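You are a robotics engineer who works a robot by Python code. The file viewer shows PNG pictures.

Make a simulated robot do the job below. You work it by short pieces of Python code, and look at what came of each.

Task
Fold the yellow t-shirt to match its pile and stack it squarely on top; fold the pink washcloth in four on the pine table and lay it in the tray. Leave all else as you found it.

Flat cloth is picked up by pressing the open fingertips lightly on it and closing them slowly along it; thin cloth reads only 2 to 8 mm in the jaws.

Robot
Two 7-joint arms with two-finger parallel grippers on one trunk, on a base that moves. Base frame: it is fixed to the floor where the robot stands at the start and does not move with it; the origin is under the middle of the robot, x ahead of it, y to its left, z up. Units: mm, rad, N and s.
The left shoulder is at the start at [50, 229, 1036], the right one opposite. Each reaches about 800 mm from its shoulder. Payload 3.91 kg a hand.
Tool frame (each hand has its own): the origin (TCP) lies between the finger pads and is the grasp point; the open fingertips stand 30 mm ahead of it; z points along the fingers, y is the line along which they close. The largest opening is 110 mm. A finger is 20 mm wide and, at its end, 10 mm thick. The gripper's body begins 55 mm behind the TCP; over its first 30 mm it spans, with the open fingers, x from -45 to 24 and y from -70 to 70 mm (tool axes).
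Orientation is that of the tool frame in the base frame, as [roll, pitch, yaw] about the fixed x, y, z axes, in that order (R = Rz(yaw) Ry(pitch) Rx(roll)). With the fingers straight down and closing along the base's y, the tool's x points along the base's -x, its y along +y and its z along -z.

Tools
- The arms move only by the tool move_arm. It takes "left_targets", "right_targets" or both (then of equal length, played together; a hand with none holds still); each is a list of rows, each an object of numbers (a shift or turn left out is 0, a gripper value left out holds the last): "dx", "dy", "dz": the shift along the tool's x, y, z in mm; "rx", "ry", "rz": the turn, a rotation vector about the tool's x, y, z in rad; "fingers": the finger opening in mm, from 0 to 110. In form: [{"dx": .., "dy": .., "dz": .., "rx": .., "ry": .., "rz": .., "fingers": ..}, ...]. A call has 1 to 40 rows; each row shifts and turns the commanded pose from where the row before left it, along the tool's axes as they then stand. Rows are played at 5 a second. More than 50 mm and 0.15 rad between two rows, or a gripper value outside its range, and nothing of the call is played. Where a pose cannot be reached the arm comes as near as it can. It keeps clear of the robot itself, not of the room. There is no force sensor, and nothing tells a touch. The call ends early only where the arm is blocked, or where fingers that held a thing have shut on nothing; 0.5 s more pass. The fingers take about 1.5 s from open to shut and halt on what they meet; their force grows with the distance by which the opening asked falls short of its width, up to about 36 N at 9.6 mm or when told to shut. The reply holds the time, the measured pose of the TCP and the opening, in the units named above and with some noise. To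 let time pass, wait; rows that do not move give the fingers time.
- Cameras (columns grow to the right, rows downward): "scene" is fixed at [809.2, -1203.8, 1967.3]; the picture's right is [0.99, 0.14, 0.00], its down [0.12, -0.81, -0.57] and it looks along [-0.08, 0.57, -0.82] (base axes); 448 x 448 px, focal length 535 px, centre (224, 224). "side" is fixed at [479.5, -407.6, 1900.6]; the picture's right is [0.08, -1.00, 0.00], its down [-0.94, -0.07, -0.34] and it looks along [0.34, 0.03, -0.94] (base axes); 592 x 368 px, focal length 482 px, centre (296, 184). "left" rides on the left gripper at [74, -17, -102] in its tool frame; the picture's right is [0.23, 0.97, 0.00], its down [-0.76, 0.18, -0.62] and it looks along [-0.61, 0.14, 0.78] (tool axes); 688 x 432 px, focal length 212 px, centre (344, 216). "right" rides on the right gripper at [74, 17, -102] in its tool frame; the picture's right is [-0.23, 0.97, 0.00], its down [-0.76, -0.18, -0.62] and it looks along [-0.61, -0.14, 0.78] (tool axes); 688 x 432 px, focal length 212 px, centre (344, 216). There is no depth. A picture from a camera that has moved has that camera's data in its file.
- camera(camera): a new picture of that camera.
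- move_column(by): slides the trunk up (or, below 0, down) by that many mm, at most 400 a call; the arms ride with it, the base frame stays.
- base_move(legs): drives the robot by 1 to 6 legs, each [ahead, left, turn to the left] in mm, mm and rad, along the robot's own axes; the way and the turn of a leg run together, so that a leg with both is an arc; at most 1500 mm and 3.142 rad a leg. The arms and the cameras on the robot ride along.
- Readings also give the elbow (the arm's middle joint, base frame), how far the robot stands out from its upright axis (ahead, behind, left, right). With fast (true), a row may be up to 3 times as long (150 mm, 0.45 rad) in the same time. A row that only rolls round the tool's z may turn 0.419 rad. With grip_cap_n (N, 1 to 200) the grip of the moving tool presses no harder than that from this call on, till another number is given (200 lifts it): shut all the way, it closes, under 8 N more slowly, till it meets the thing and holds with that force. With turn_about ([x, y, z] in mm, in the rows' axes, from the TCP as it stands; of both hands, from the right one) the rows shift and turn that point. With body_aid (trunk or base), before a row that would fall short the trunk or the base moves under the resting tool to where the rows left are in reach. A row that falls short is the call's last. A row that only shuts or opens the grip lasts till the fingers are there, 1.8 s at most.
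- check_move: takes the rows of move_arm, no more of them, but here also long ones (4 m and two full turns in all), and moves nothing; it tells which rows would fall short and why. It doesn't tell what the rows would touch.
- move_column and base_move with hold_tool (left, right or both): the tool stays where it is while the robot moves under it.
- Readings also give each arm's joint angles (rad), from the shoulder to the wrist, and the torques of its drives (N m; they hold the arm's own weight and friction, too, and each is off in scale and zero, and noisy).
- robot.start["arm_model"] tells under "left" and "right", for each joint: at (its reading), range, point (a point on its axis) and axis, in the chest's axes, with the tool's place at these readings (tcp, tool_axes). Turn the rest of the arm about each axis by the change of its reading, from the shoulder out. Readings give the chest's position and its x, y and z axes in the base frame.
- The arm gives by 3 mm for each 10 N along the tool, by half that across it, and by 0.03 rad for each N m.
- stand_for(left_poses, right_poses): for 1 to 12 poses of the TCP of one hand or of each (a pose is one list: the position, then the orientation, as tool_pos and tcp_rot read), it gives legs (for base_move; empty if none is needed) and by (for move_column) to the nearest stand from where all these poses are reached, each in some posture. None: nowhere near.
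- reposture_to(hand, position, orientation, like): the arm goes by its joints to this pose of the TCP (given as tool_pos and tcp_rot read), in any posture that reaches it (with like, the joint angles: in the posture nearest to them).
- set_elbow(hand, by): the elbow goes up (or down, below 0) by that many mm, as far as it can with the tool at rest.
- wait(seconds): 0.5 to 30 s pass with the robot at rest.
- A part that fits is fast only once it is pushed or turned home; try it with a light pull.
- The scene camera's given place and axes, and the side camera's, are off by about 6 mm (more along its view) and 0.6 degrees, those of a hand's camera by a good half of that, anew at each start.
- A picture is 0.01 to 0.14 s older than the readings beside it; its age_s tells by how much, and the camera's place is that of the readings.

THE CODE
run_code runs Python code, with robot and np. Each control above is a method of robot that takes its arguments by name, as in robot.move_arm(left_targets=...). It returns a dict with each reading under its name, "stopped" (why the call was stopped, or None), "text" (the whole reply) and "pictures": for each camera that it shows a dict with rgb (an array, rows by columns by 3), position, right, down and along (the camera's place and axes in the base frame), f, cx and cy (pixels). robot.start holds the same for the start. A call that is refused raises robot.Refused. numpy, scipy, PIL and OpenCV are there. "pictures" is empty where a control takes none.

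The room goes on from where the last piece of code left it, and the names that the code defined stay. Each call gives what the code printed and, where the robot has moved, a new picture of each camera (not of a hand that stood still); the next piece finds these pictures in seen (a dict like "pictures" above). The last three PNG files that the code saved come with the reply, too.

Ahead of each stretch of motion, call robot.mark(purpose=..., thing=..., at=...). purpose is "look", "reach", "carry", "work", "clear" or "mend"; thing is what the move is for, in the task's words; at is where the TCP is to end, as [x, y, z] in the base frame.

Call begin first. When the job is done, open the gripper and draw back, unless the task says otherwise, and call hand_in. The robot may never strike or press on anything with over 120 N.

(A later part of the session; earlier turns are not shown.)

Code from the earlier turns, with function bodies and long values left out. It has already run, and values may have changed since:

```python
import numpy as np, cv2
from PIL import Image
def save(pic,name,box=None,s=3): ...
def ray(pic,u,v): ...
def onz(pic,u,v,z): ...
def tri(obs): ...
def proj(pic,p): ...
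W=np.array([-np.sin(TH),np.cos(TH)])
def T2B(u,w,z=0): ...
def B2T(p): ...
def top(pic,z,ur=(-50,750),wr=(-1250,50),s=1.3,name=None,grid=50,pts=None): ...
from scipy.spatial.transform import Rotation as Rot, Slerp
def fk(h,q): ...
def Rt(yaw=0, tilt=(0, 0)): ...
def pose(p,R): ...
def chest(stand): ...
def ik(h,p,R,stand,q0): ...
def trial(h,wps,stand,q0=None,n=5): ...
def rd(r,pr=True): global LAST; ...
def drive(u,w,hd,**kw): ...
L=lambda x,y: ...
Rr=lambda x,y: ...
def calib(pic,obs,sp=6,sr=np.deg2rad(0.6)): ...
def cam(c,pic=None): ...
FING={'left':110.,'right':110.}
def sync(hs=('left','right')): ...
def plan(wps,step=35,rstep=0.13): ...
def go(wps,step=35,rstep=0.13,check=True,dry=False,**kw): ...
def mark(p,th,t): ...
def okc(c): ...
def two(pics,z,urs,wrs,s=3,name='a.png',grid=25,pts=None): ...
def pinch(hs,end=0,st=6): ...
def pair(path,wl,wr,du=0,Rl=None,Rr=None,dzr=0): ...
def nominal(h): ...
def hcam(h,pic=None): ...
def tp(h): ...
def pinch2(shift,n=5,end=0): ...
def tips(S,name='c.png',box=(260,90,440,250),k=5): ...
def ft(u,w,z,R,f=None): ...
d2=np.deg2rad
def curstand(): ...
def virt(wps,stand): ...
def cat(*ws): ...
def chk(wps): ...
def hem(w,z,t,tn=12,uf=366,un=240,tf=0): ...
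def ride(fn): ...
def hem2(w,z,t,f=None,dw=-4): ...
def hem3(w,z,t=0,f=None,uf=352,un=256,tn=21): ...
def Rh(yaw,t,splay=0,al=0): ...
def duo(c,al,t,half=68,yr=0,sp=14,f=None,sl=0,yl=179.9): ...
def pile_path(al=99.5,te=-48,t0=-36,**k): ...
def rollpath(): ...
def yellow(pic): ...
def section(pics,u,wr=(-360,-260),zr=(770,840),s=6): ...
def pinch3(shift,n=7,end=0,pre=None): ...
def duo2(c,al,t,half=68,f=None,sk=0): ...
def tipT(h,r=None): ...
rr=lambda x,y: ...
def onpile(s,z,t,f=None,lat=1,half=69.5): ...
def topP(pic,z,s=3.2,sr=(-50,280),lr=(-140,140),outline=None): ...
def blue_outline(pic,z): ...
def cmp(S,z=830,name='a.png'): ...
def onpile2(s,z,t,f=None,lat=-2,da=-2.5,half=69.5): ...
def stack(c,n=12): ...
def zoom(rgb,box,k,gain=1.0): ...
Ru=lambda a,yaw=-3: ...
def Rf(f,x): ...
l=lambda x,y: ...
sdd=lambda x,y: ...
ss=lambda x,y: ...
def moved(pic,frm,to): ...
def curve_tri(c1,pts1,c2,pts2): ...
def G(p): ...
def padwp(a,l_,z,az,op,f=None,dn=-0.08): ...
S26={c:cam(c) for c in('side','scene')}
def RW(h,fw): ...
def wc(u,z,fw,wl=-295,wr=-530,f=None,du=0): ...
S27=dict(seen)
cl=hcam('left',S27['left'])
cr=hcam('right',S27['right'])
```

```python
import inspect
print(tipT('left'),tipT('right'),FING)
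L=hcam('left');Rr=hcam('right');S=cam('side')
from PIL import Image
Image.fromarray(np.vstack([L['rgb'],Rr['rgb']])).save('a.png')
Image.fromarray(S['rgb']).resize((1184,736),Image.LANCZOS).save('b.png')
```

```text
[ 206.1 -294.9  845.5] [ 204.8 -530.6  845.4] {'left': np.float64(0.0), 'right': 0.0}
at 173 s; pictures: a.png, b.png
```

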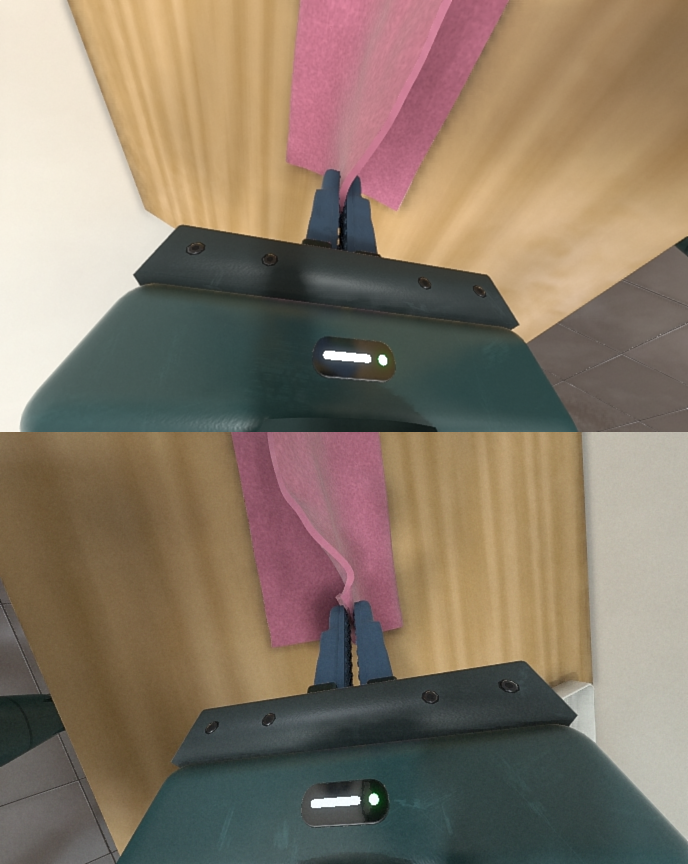

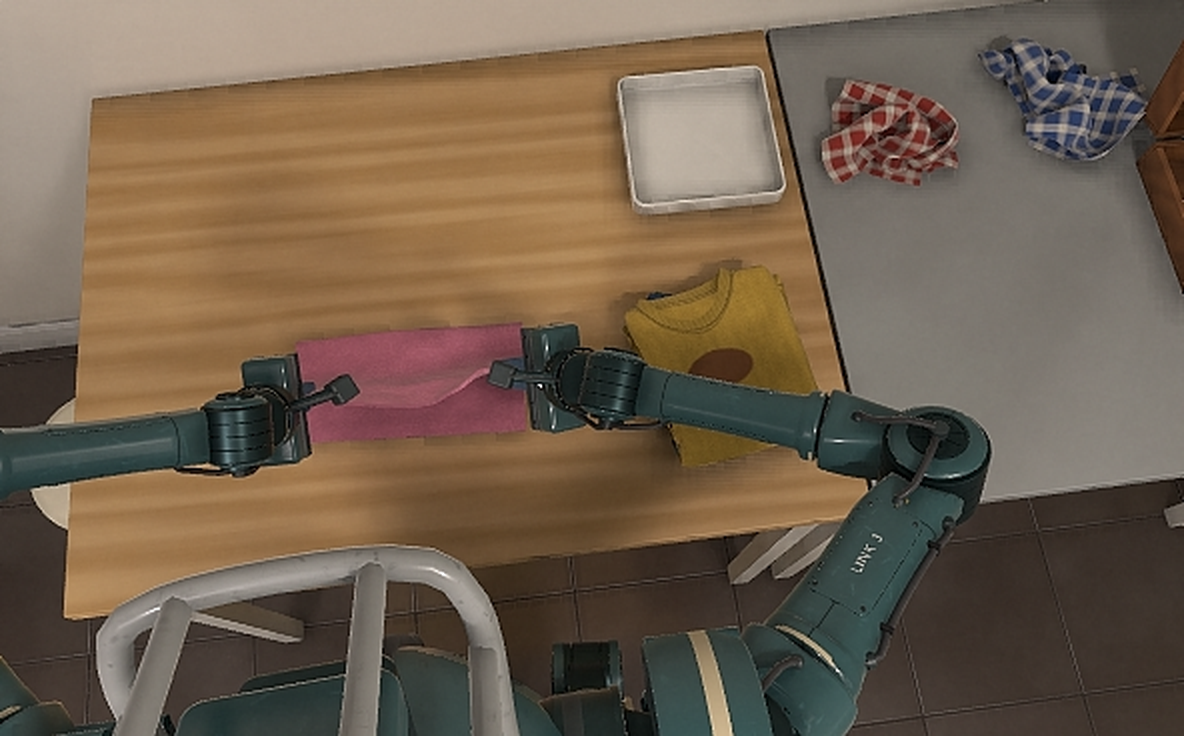

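```python
mark('work','pink washcloth',(165,-400,825))
wp={'left':[ft(193,-286,822,RW('left',32)),ft(187,-281,801,RW('left',35))],
    'right':[ft(186,-523,823,RW('right',32)),ft(176,-519,803,RW('right',35))]}
r=go(wp,step=18)
print(tipT('left'),tipT('right'))
L=hcam('left');Rr=hcam('right');S=cam('side')
Image.fromarray(np.vstack([L['rgb'],Rr['rgb']])).save('a.png')
two([L,Rr],787,[(100,350),(100,350)],[(-420,-220),(-600,-400)],s=3,name='b.png')
top(S,787,ur=(80,380),wr=(-620,-200),s=2.6,name='c.png',grid=25);
```

```text
rows 4
left T [ 171.3 -279.4  826.3] w 2.9 q [ 1.46  0.74 -2.16  2.04 -2.71  1.01  0.24] tau [11.8  1.   5.2  2.1 -0.6  0.2  0. ]
right T [ 161.2 -534.1  824.4] w 5.1 q [ 0.97  0.85 -1.63  1.98 -2.7   0.64 -0.17] tau [ 9.1  3.   5.   2.  -0.5 -0.2 -0.1]
base [-274.4 -445.5 1179.2] hd 0.000 clock 174.3
left meas-cmd [ 1.5 -0.   0.8] rot 0.005
right meas-cmd [ 0.1 -0.1  0.1] rot 0.005
[ 188.5 -281.1  801.8] [ 176.1 -519.3  803. ]
at 174 s; pictures: scene, right, left, side, a.png, b.png, c.png
```

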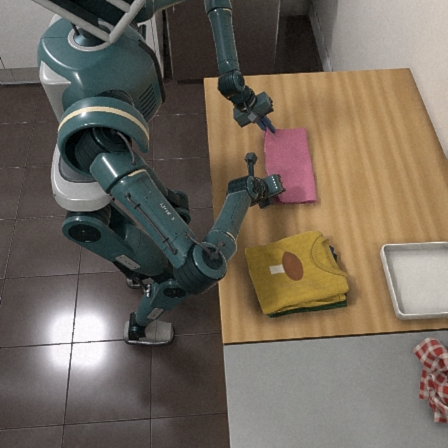

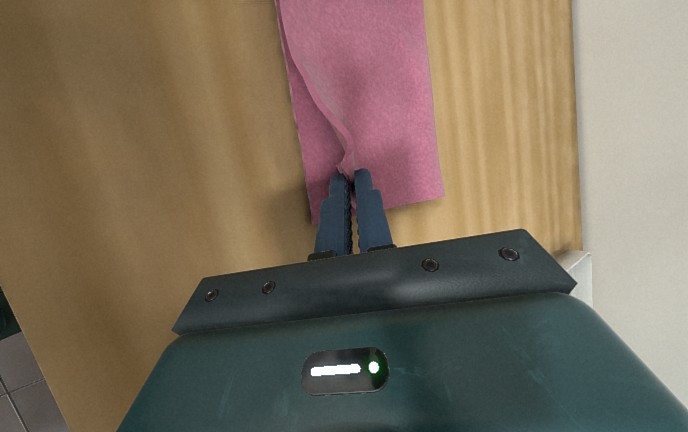

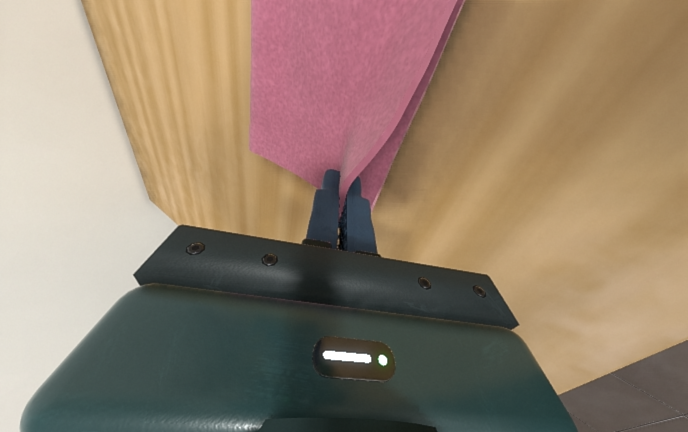

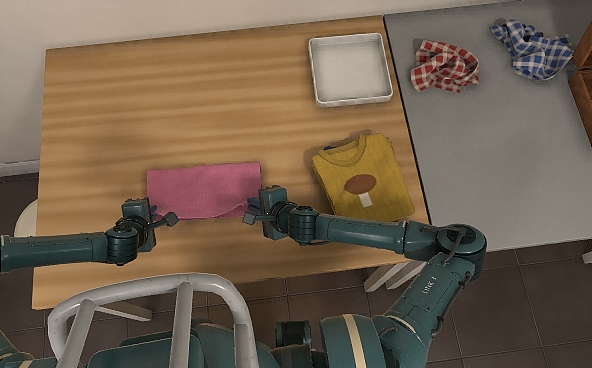

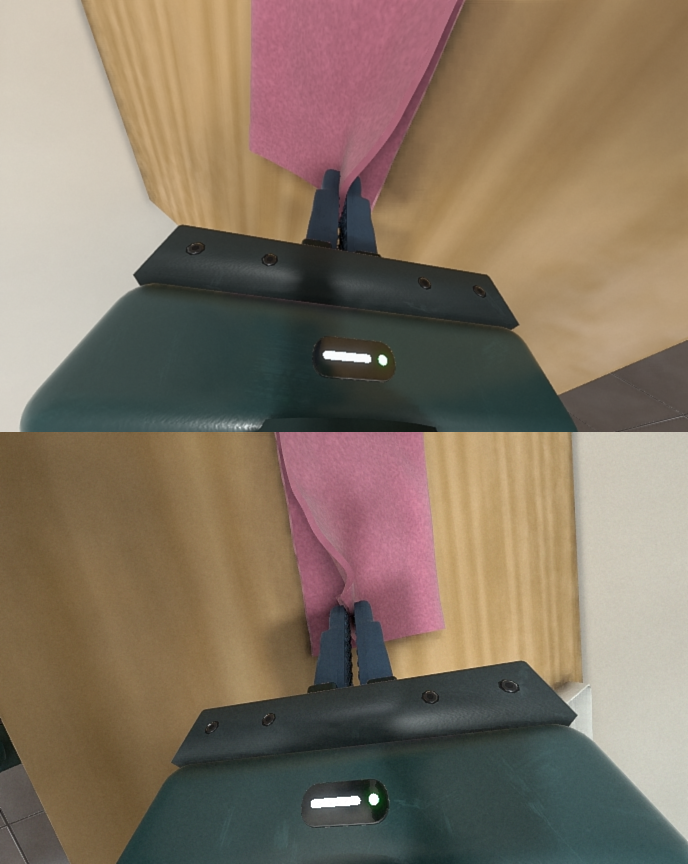

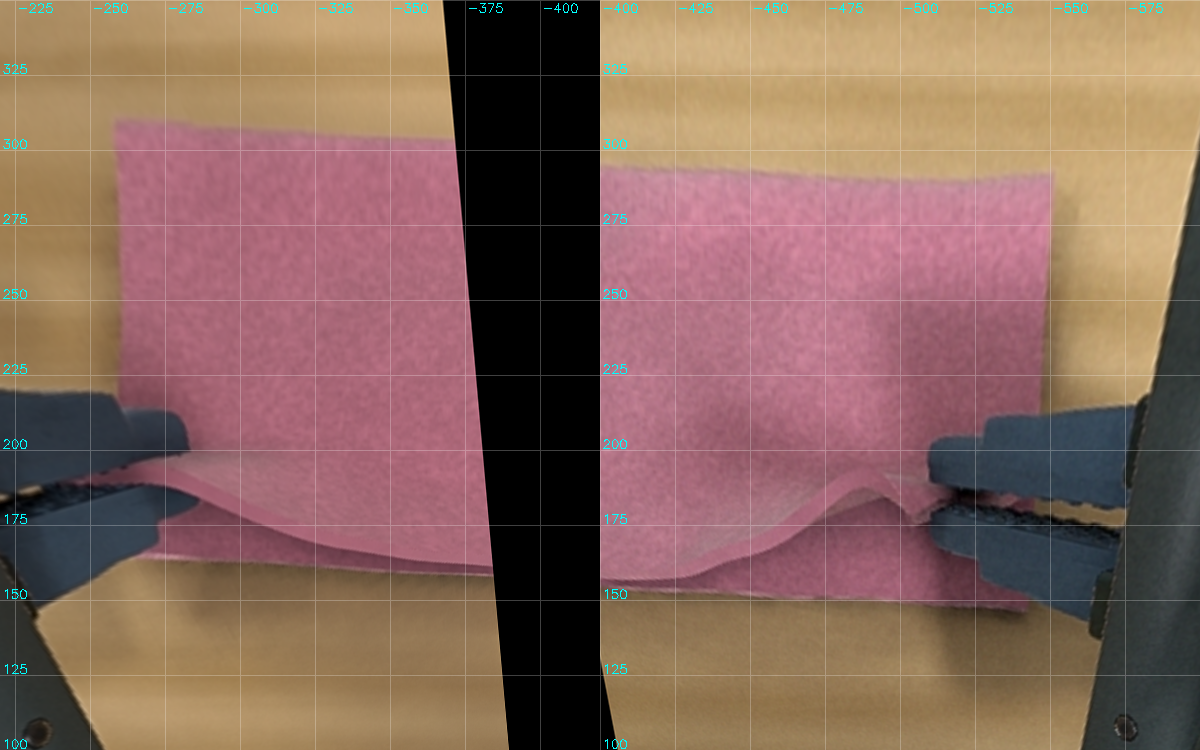

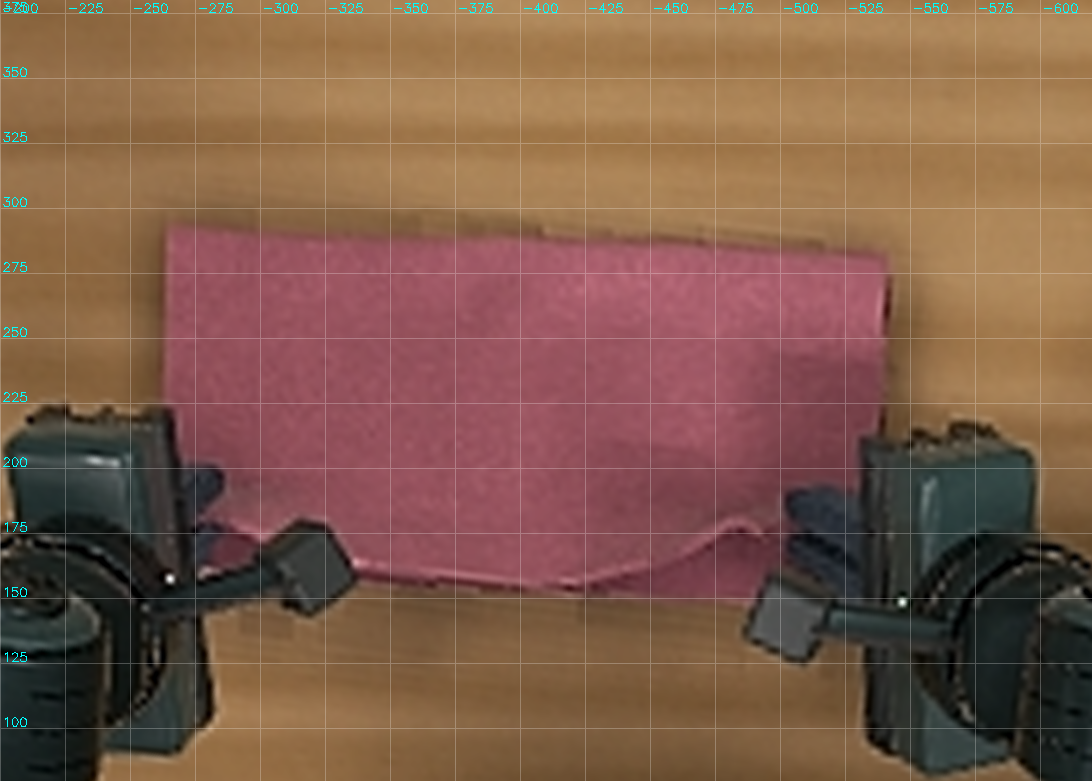

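```python
mark('clear','pink washcloth',(110,-400,900))
RL=RW('left',35);RR=RW('right',35)
go({'left':[ft(186,-281,802,RL,22)],'right':[ft(175,-519,804,RR,24)]},step=10)
wp={'left':[ft(150,-276,804,RL,22),ft(130,-274,830,RW('left',28),26),ft(135,-285,885,RW('left',15),32)],
    'right':[ft(141,-540,805,RR,24),ft(125,-550,832,RW('right',28),28),ft(125,-565,890,RW('right',15),34)]}
r=go(wp,step=22)
print(tipT('left'),tipT('right'))
L=hcam('left');Rr=hcam('right');S=cam('side')
two([L,Rr],787,[(100,350),(100,350)],[(-420,-220),(-600,-400)],s=3,name='b.png')
top(S,787,ur=(80,380),wr=(-620,-200),s=2.6,name='c.png',grid=25);
```

```text
rows 1
left T [ 170.5 -279.3  827.4] w 21.9 q [ 1.46  0.74 -2.16  2.05 -2.71  1.02  0.24] tau [11.8  0.8  5.1  2.2 -0.6  0.1  0. ]
right T [ 160.1 -534.3  825.4] w 24.1 q [ 0.97  0.85 -1.62  1.99 -2.7   0.64 -0.17] tau [ 8.6  3.6  4.9  2.3 -0.4 -0.3 -0.1]
base [-274.3 -445.5 1179.2] hd 0.000 clock 174.9
left meas-cmd [1.7 0.2 0.9] rot 0.005
right meas-cmd [ 0.  -0.3  0.1] rot 0.005
rows 7
left T [ 128.6 -283.6  914.5] w 32.1 q [ 1.76  0.79 -2.09  2.17 -1.96  1.09 -0.1 ] tau [11.7 -0.9  5.5  0.9 -0.3 -0.   0. ]
right T [ 118.1 -580.7  915.1] w 34.0 q [ 1.33  1.07 -1.69  2.18 -1.86  0.8  -0.48] tau [ 8.2  3.1  5.1  1.1 -0.1 -0.4 -0.2]
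base [-274.3 -445.5 1179.8] hd 0.000 clock 176.7
left meas-cmd [ 1.4 -0.2  0.6] rot 0.013
right meas-cmd [-0.1 -0.7  0. ] rot 0.002
[ 136.6 -285.1  885.6] [ 124.9 -565.8  890. ]
at 177 s; pictures: scene, right, left, side, b.png, c.png
```

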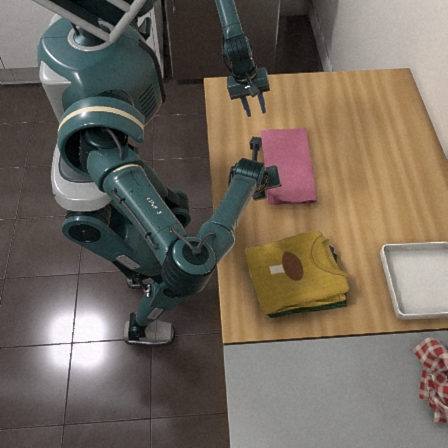

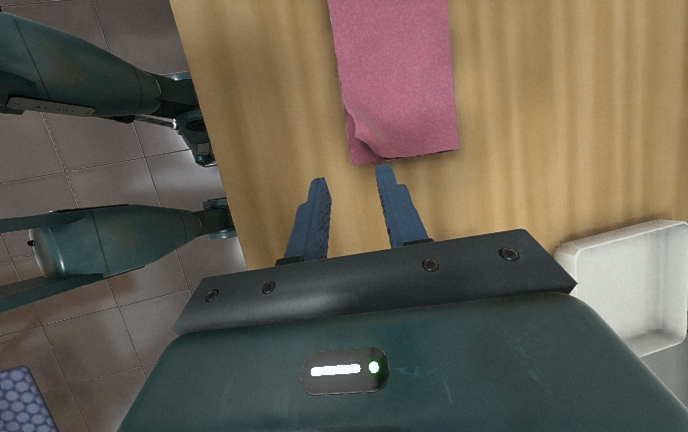

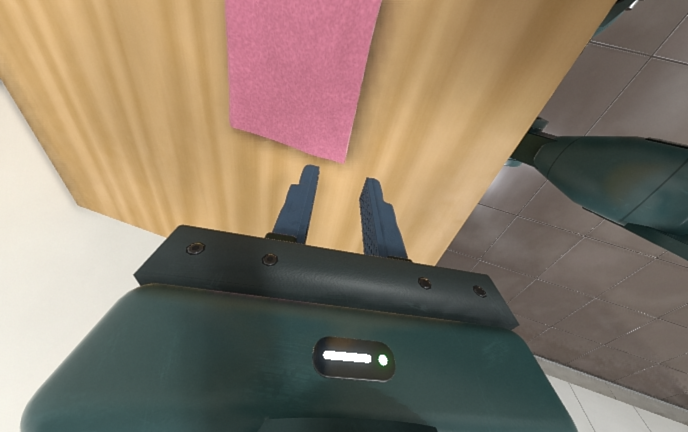

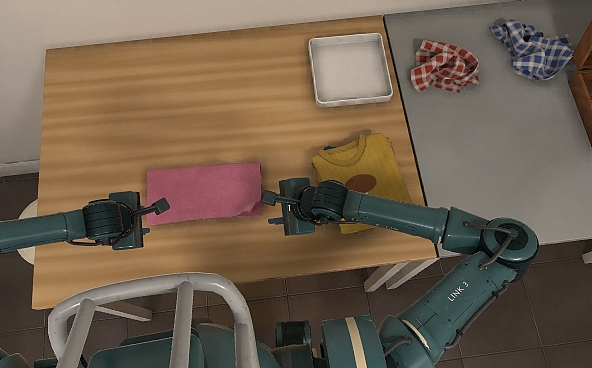

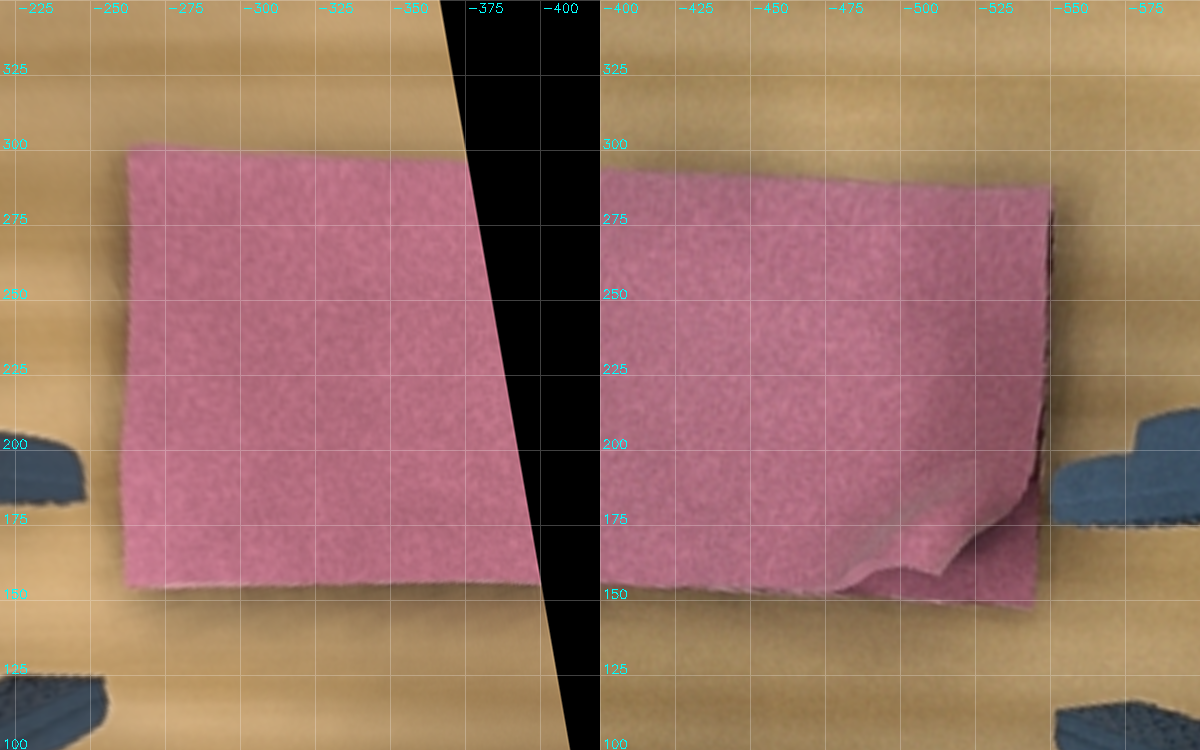

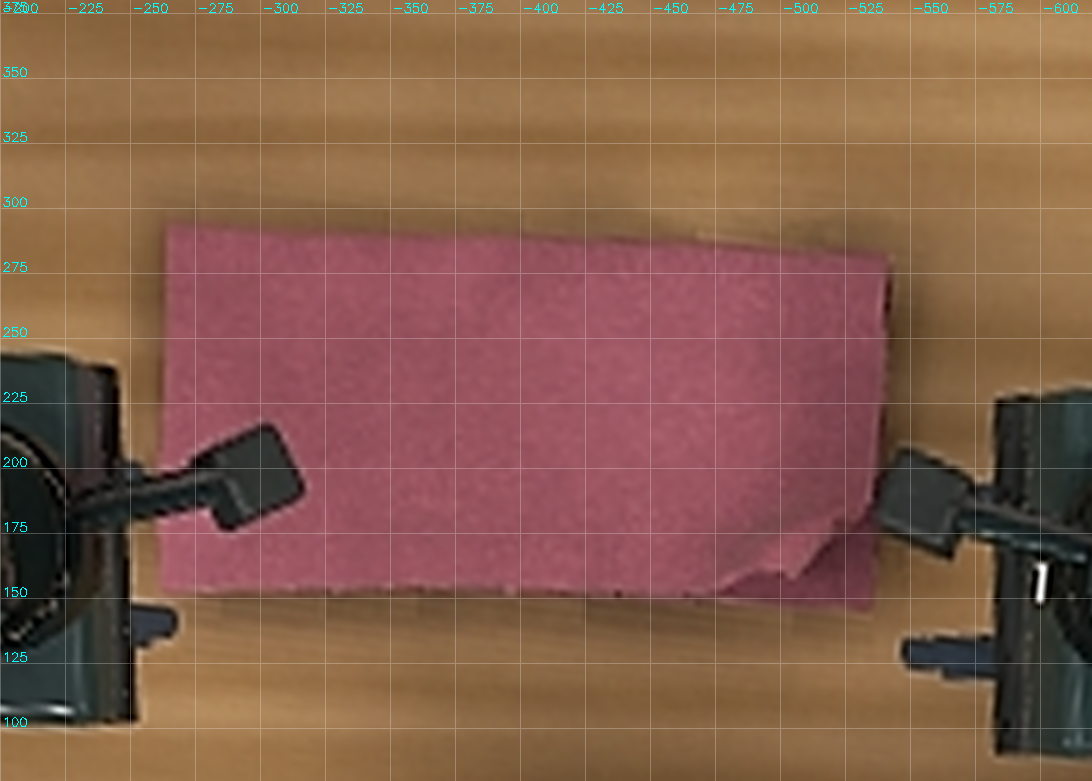

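```python
Rs=[hcam('right')['rgb'].astype(float) for i in range(4)]
Rm=np.mean(Rs,0).astype(np.uint8)
Image.fromarray(Rm[80:180,325:425]).resize((1000,1000),Image.BICUBIC).save('a.png')
Ss=np.mean([cam('side')['rgb'].astype(float) for i in range(4)],0).astype(np.uint8)
C=cam('scene');Cs=np.mean([cam('scene')['rgb'].astype(float) for i in range(4)],0).astype(np.uint8)
a=np.array(Image.fromarray(Ss[185:230,225:270]).resize((630,630),Image.BICUBIC))
b=np.array(Image.fromarray(Cs[175:220,255:300]).resize((630,630),Image.BICUBIC))
Image.fromarray(np.hstack([a,b])).save('b.png')
print(B2T(Rr['position']),B2T(S['position']),B2T(C['position']))
```

```text
[  97.1 -566.  1038. ] [-170.5 -578.3 1892.7] [  -18.2 -1410.4  1954.4]
at 177 s; pictures: a.png, b.png
```

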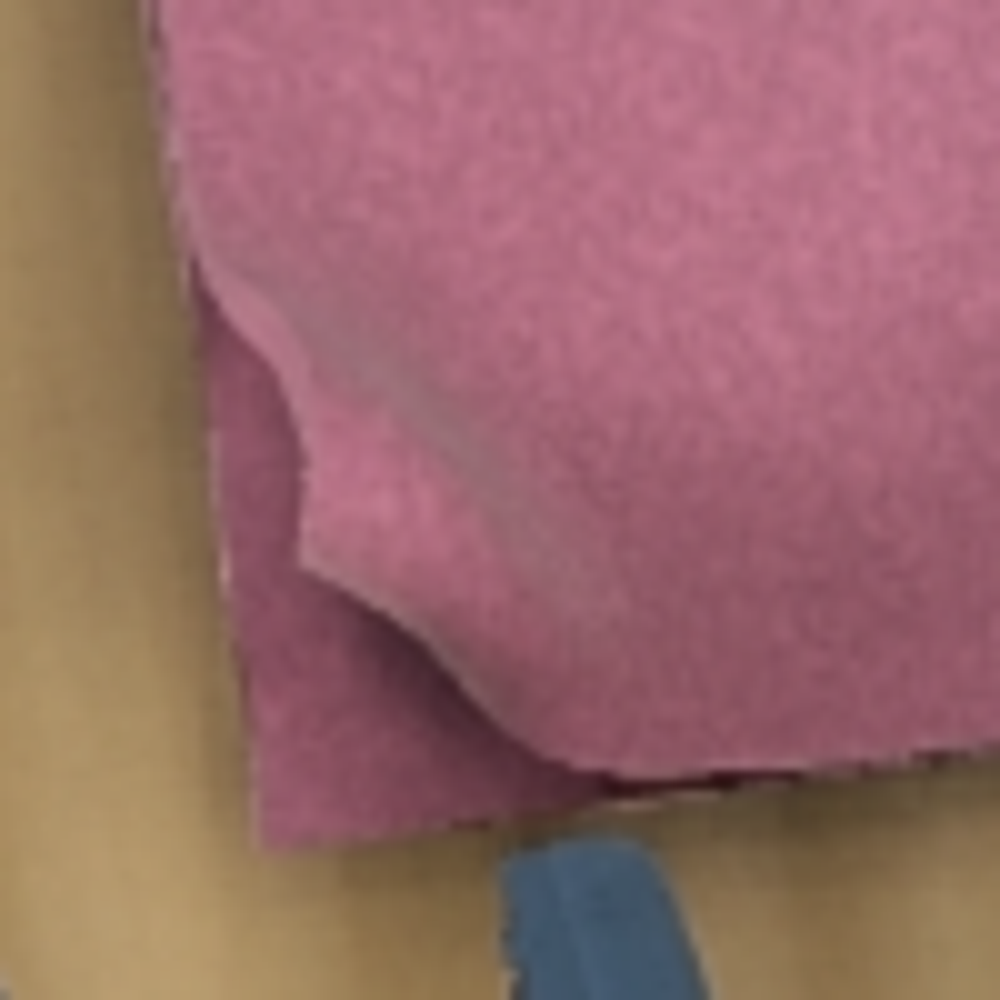

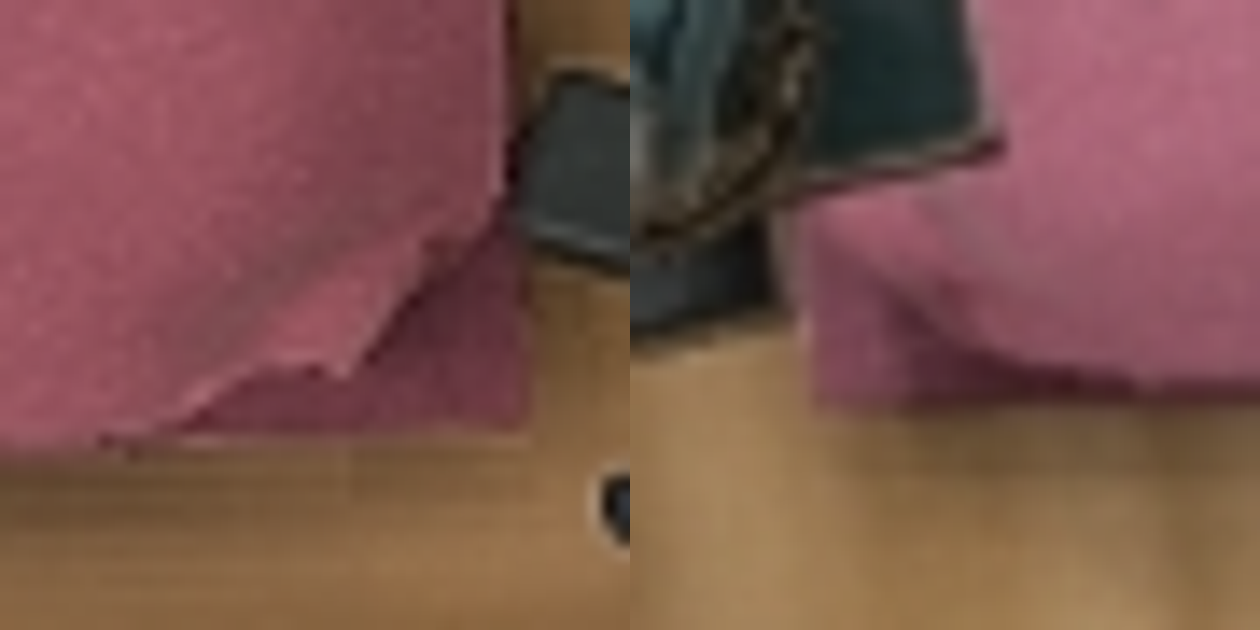

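```python
C['rgb']=Cs;S['rgb']=Ss;Rr=hcam('right');Rr['rgb']=Rm
ims=[]
for p in (Rr,S,C):
    ims.append(top(p,786,ur=(120,230),wr=(-570,-450),s=4,grid=10))
Image.fromarray(np.hstack(ims)).save('a.png')
for p in (Rr,S,C):
    c=B2T(p['position']);print((np.array([155,-515])-c[:2])/(c[2]-786))
```

```text
[0.2 0.2]
[0.3 0.1]
[0.1 0.8]
at 177 s; pictures: a.png
```

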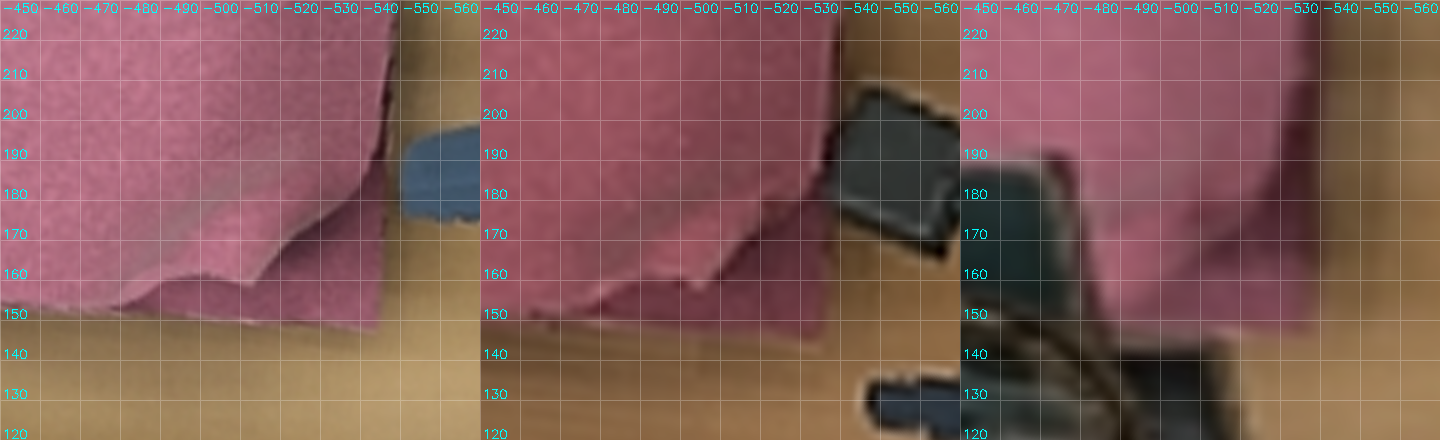

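```python
print(robot.start['arm_model']['left']['range'],robot.start['arm_model']['right']['range'])
AL=-3
def foldpath(yaw):
    return [ft(218,-530,850,Rh(yaw,0,0,AL)),ft(218,-530,783,Rh(yaw,0,0,AL)),ft(220,-490,870,Rh(yaw,-5,0,AL)),ft(224,-400,910,Rh(yaw,-15,0,AL)),ft(228,-310,860,Rh(yaw,-30,0,AL)),ft(230,-285,810,Rh(yaw,-35,0,AL))]
away=[ft(150,-720,1000,Rh(-45,35,0))]*7
print('left yaw0');chk({'left':[ft(170,-400,900,Rh(45,0,0))]+foldpath(0),'right':away})
print('left yaw180');chk({'left':[ft(170,-400,900,Rh(135,0,0))]+foldpath(180),'right':away})
awayl=[ft(130,-60,950,Rh(90,-3,15))]*7
print('right yaw0');chk({'right':[ft(170,-550,890,Rh(-45,15,0))]+foldpath(0),'left':awayl})
print('right yaw-180');chk({'right':[ft(170,-550,890,Rh(-135,15,0))]+foldpath(-180),'left':awayl})
```

```text
[[-1.15192, 2.96706], [-0.40143, 2.56563], [-2.56563, 2.56563], [0.03491, 2.51327], [-2.86234, 2.86234], [-2.00713, 2.00713], [-3.00197, 3.00197]] [[-1.15192, 2.96706], [-0.40143, 2.56563], [-2.56563, 2.56563], [0.03491, 2.51327], [-2.86234, 2.86234], [-2.00713, 2.00713], [-3.00197, 3.00197]]
left yaw0
every row is in reach
left yaw180
every row is in reach
right yaw0
right hand would fall short: row 6, 7 (row 6: joint 2 at its end (1 is at the shoulder); short by 73.0 mm and 0.175 rad; no clear posture reaches the last pose from here; it does with the base 0.0 mm ahead and 200.0 to the left and the trunk moved by -150.0; with body_aid the robot looks for a place from which the rows are in reach)
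right yaw-180
right hand would fall short: row 6, 7 (row 6: joint 2 at its end (1 is at the shoulder); short by 73.0 mm and 0.175 rad; no clear posture reaches the last pose from here; it does with the base 0.0 mm ahead and 200.0 to the left and the trunk moved by -150.0; with body_aid the robot looks for a place from which the rows are in reach)
at 177 s; pictures: scene, side
```

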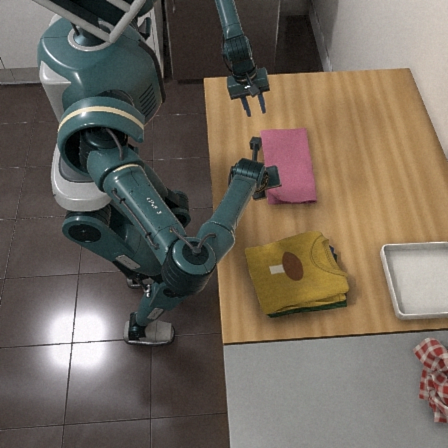

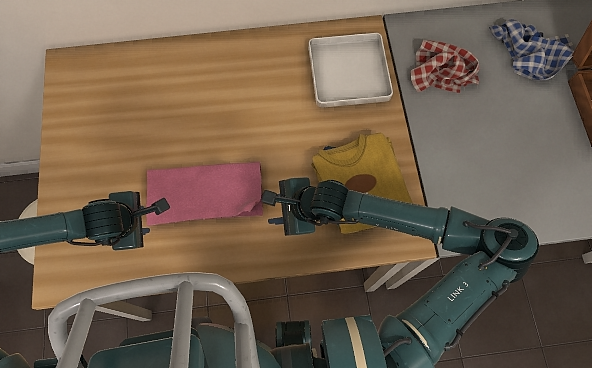

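```python
mark('reach','pink washcloth',(218,-530,850))
wp={'left':[ft(165,-390,890,Rh(50,0,8,0),46),ft(205,-500,860,Rh(10,3,1,AL),46),ft(217,-529,825,Rh(0,4.6,0,AL),46)],
    'right':[ft(150,-640,935,Rh(-55,35,8),50),ft(175,-685,950,Rh(-15,40,2),50),ft(185,-695,950,Rh(0,42,0),50)]}
r=go(wp,step=40,rstep=0.14)
print(tipT('left'),tipT('right'))
L=hcam('left');Rr=hcam('right');S=cam('side')
two([L,Rr],788,[(120,320),(120,320)],[(-600,-430),(-600,-430)],s=3.5,name='b.png',grid=10)
```

```text
rows 13
left T [ 216.3 -532.   854.5] w 46.2 q [ 1.47 -0.22 -1.95  0.89 -1.47  1.3  -2.08] tau [15.9 -0.1  4.4 -0.  -0.1  0.   0.1]
right T [ 184.1 -715.7  972.7] w 50.0 q [ 1.32  1.19 -1.46  1.64 -0.96  1.19 -2.87] tau [ 9.5  4.   5.8 -0.2  0.5 -0.  -0.1]
base [-274.4 -445.5 1178.7] hd 0.000 clock 180.0
left meas-cmd [-0.6 -0.6 -0.4] rot 0.008
right meas-cmd [-0.9 -0.6  0.4] rot 0.007
[ 216.5 -529.5  824.6] [ 184.3 -695.6  950.4]
at 180 s; pictures: scene, right, left, side, b.png
```

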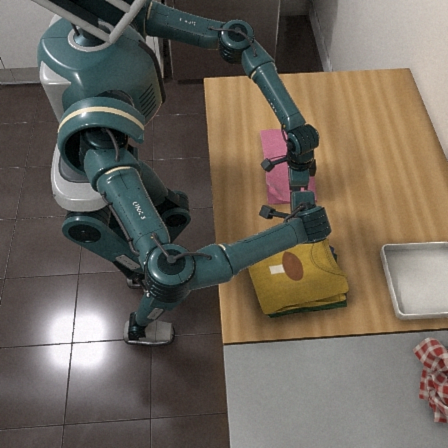

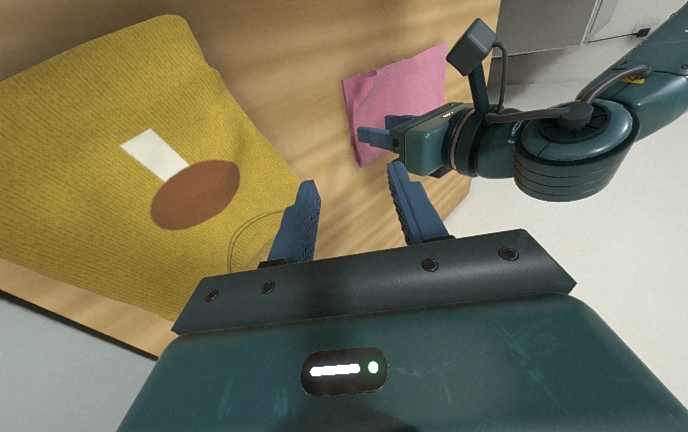

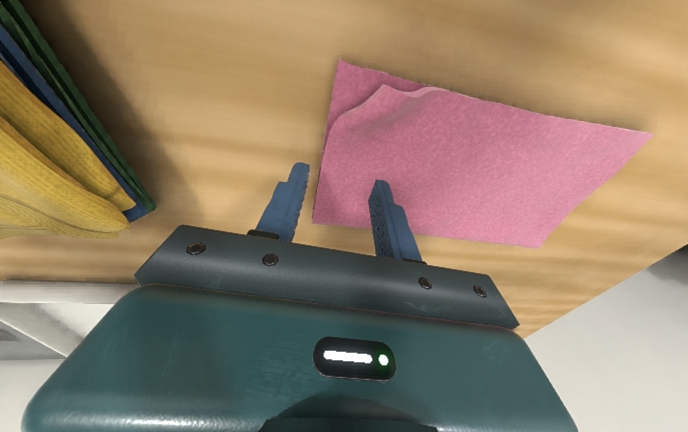

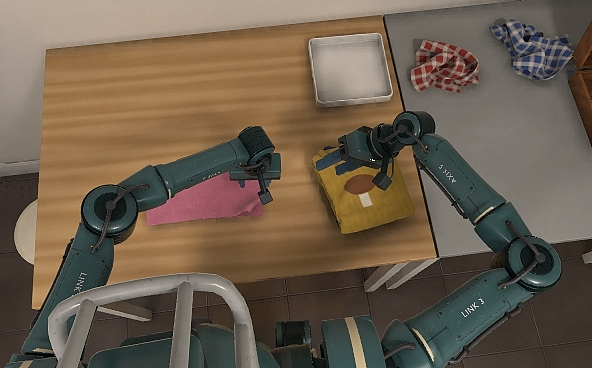

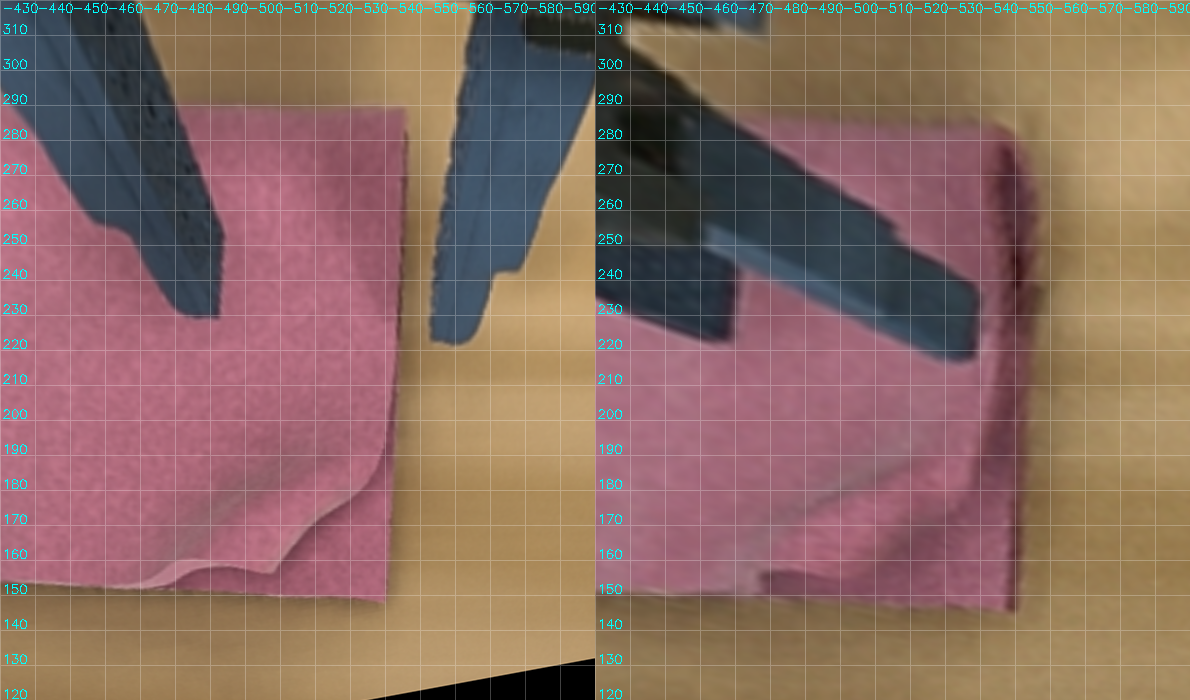

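```python
def avg(h,n=4):
    p=hcam(h) if h in('left','right') else cam(h)
    ims=[p['rgb'].astype(float)]+[robot.camera(camera=h)['pictures'][h]['rgb'].astype(float) for i in range(n-1)]
    p['rgb']=np.mean(ims,0).astype(np.uint8);return p
L=avg('left');Rr=avg('right')
Image.fromarray(Rr['rgb'][60:180,325:425]).resize((800,960),Image.BICUBIC).save('a.png')
Image.fromarray(L['rgb'][50:240,290:470]).resize((900,950),Image.BICUBIC).save('b.png')
top(L,787,ur=(120,330),wr=(-570,-230),s=3.5,grid=10,name='c.png')
print(B2T(L['position']),B2T(Rr['position']))
```

```text
[ 139.7 -551.2  954.5] [ 108.6 -773.8 1054.4]
at 180 s; pictures: a.png, b.png, c.png
```

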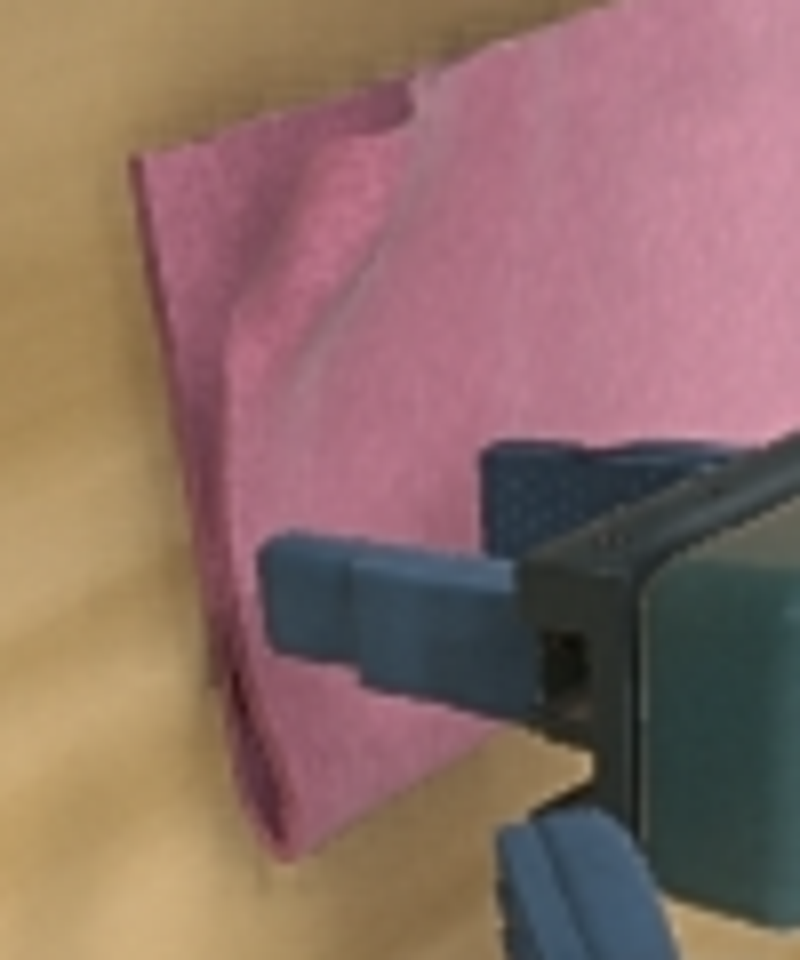

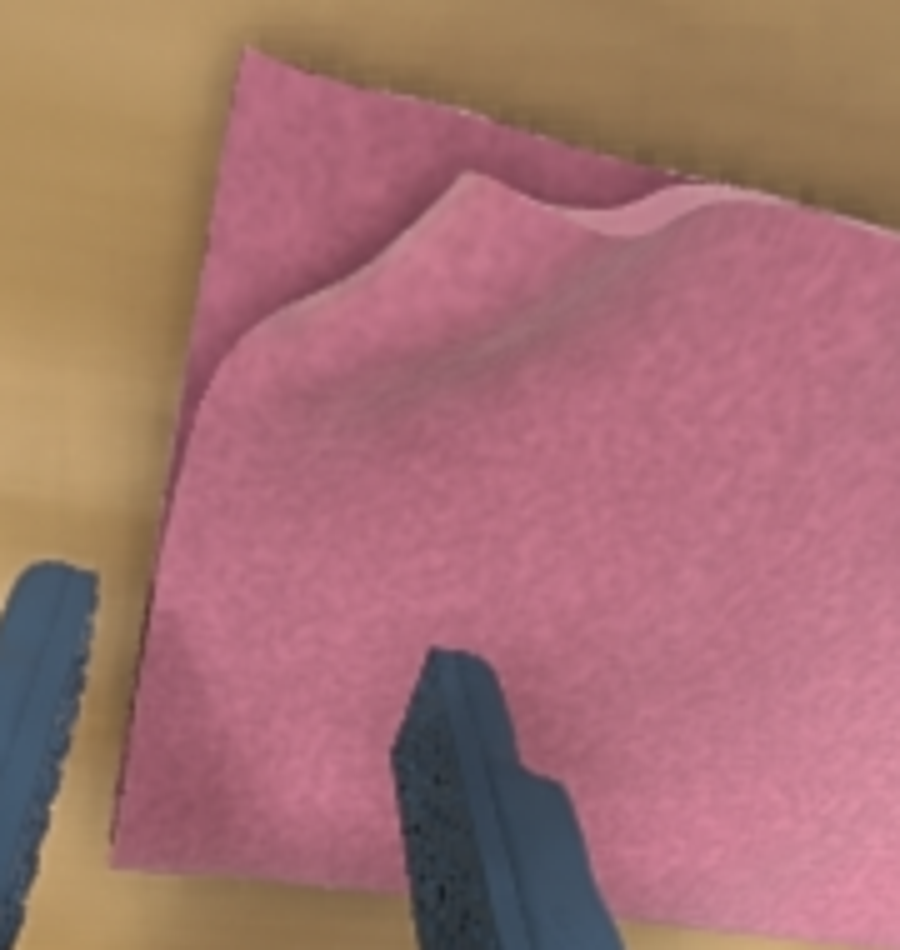

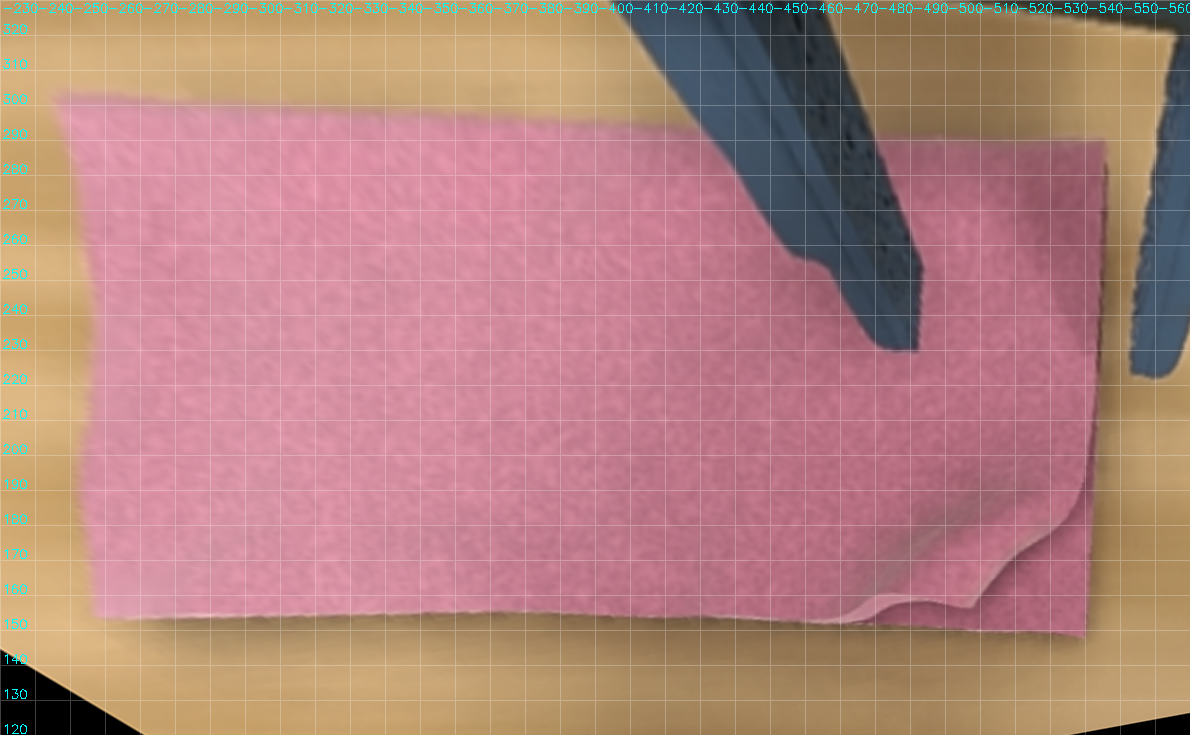

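```python
mark('reach','pink washcloth',(220,-533,813))
R=Rh(0,5.5,0,AL)
r=go({'left':[ft(220,-531,797,R,46),ft(220,-531,783.5,R,46)]},step=[20,8])
print(tipT('left'))
L=avg('left',2);Rr=avg('right',2)
Image.fromarray(Rr['rgb'][60:180,325:425]).resize((800,960),Image.BICUBIC).save('a.png')
Image.fromarray(L['rgb'][50:240,270:450]).resize((900,950),Image.BICUBIC).save('b.png')
```

```text
rows 4
left T [ 219.9 -533.7  816.2] w 46.4 q [ 1.37 -0.29 -1.98  0.73 -1.5   1.28 -2.14] tau [12.5 -1.4  2.8  0.  -0.1 -0.5 -0. ]
right T [ 183.8 -715.4  973.1] w 50.0 q [ 1.32  1.19 -1.46  1.64 -0.97  1.18 -2.87] tau [ 9.   3.4  5.5 -0.4  0.4  0.1 -0.2]
base [-274.4 -445.4 1179. ] hd 0.000 clock 181.2
left meas-cmd [0.  0.1 2.8] rot 0.009
[ 220.2 -530.7  786.4]
at 181 s; pictures: scene, left, side, a.png, b.png
```

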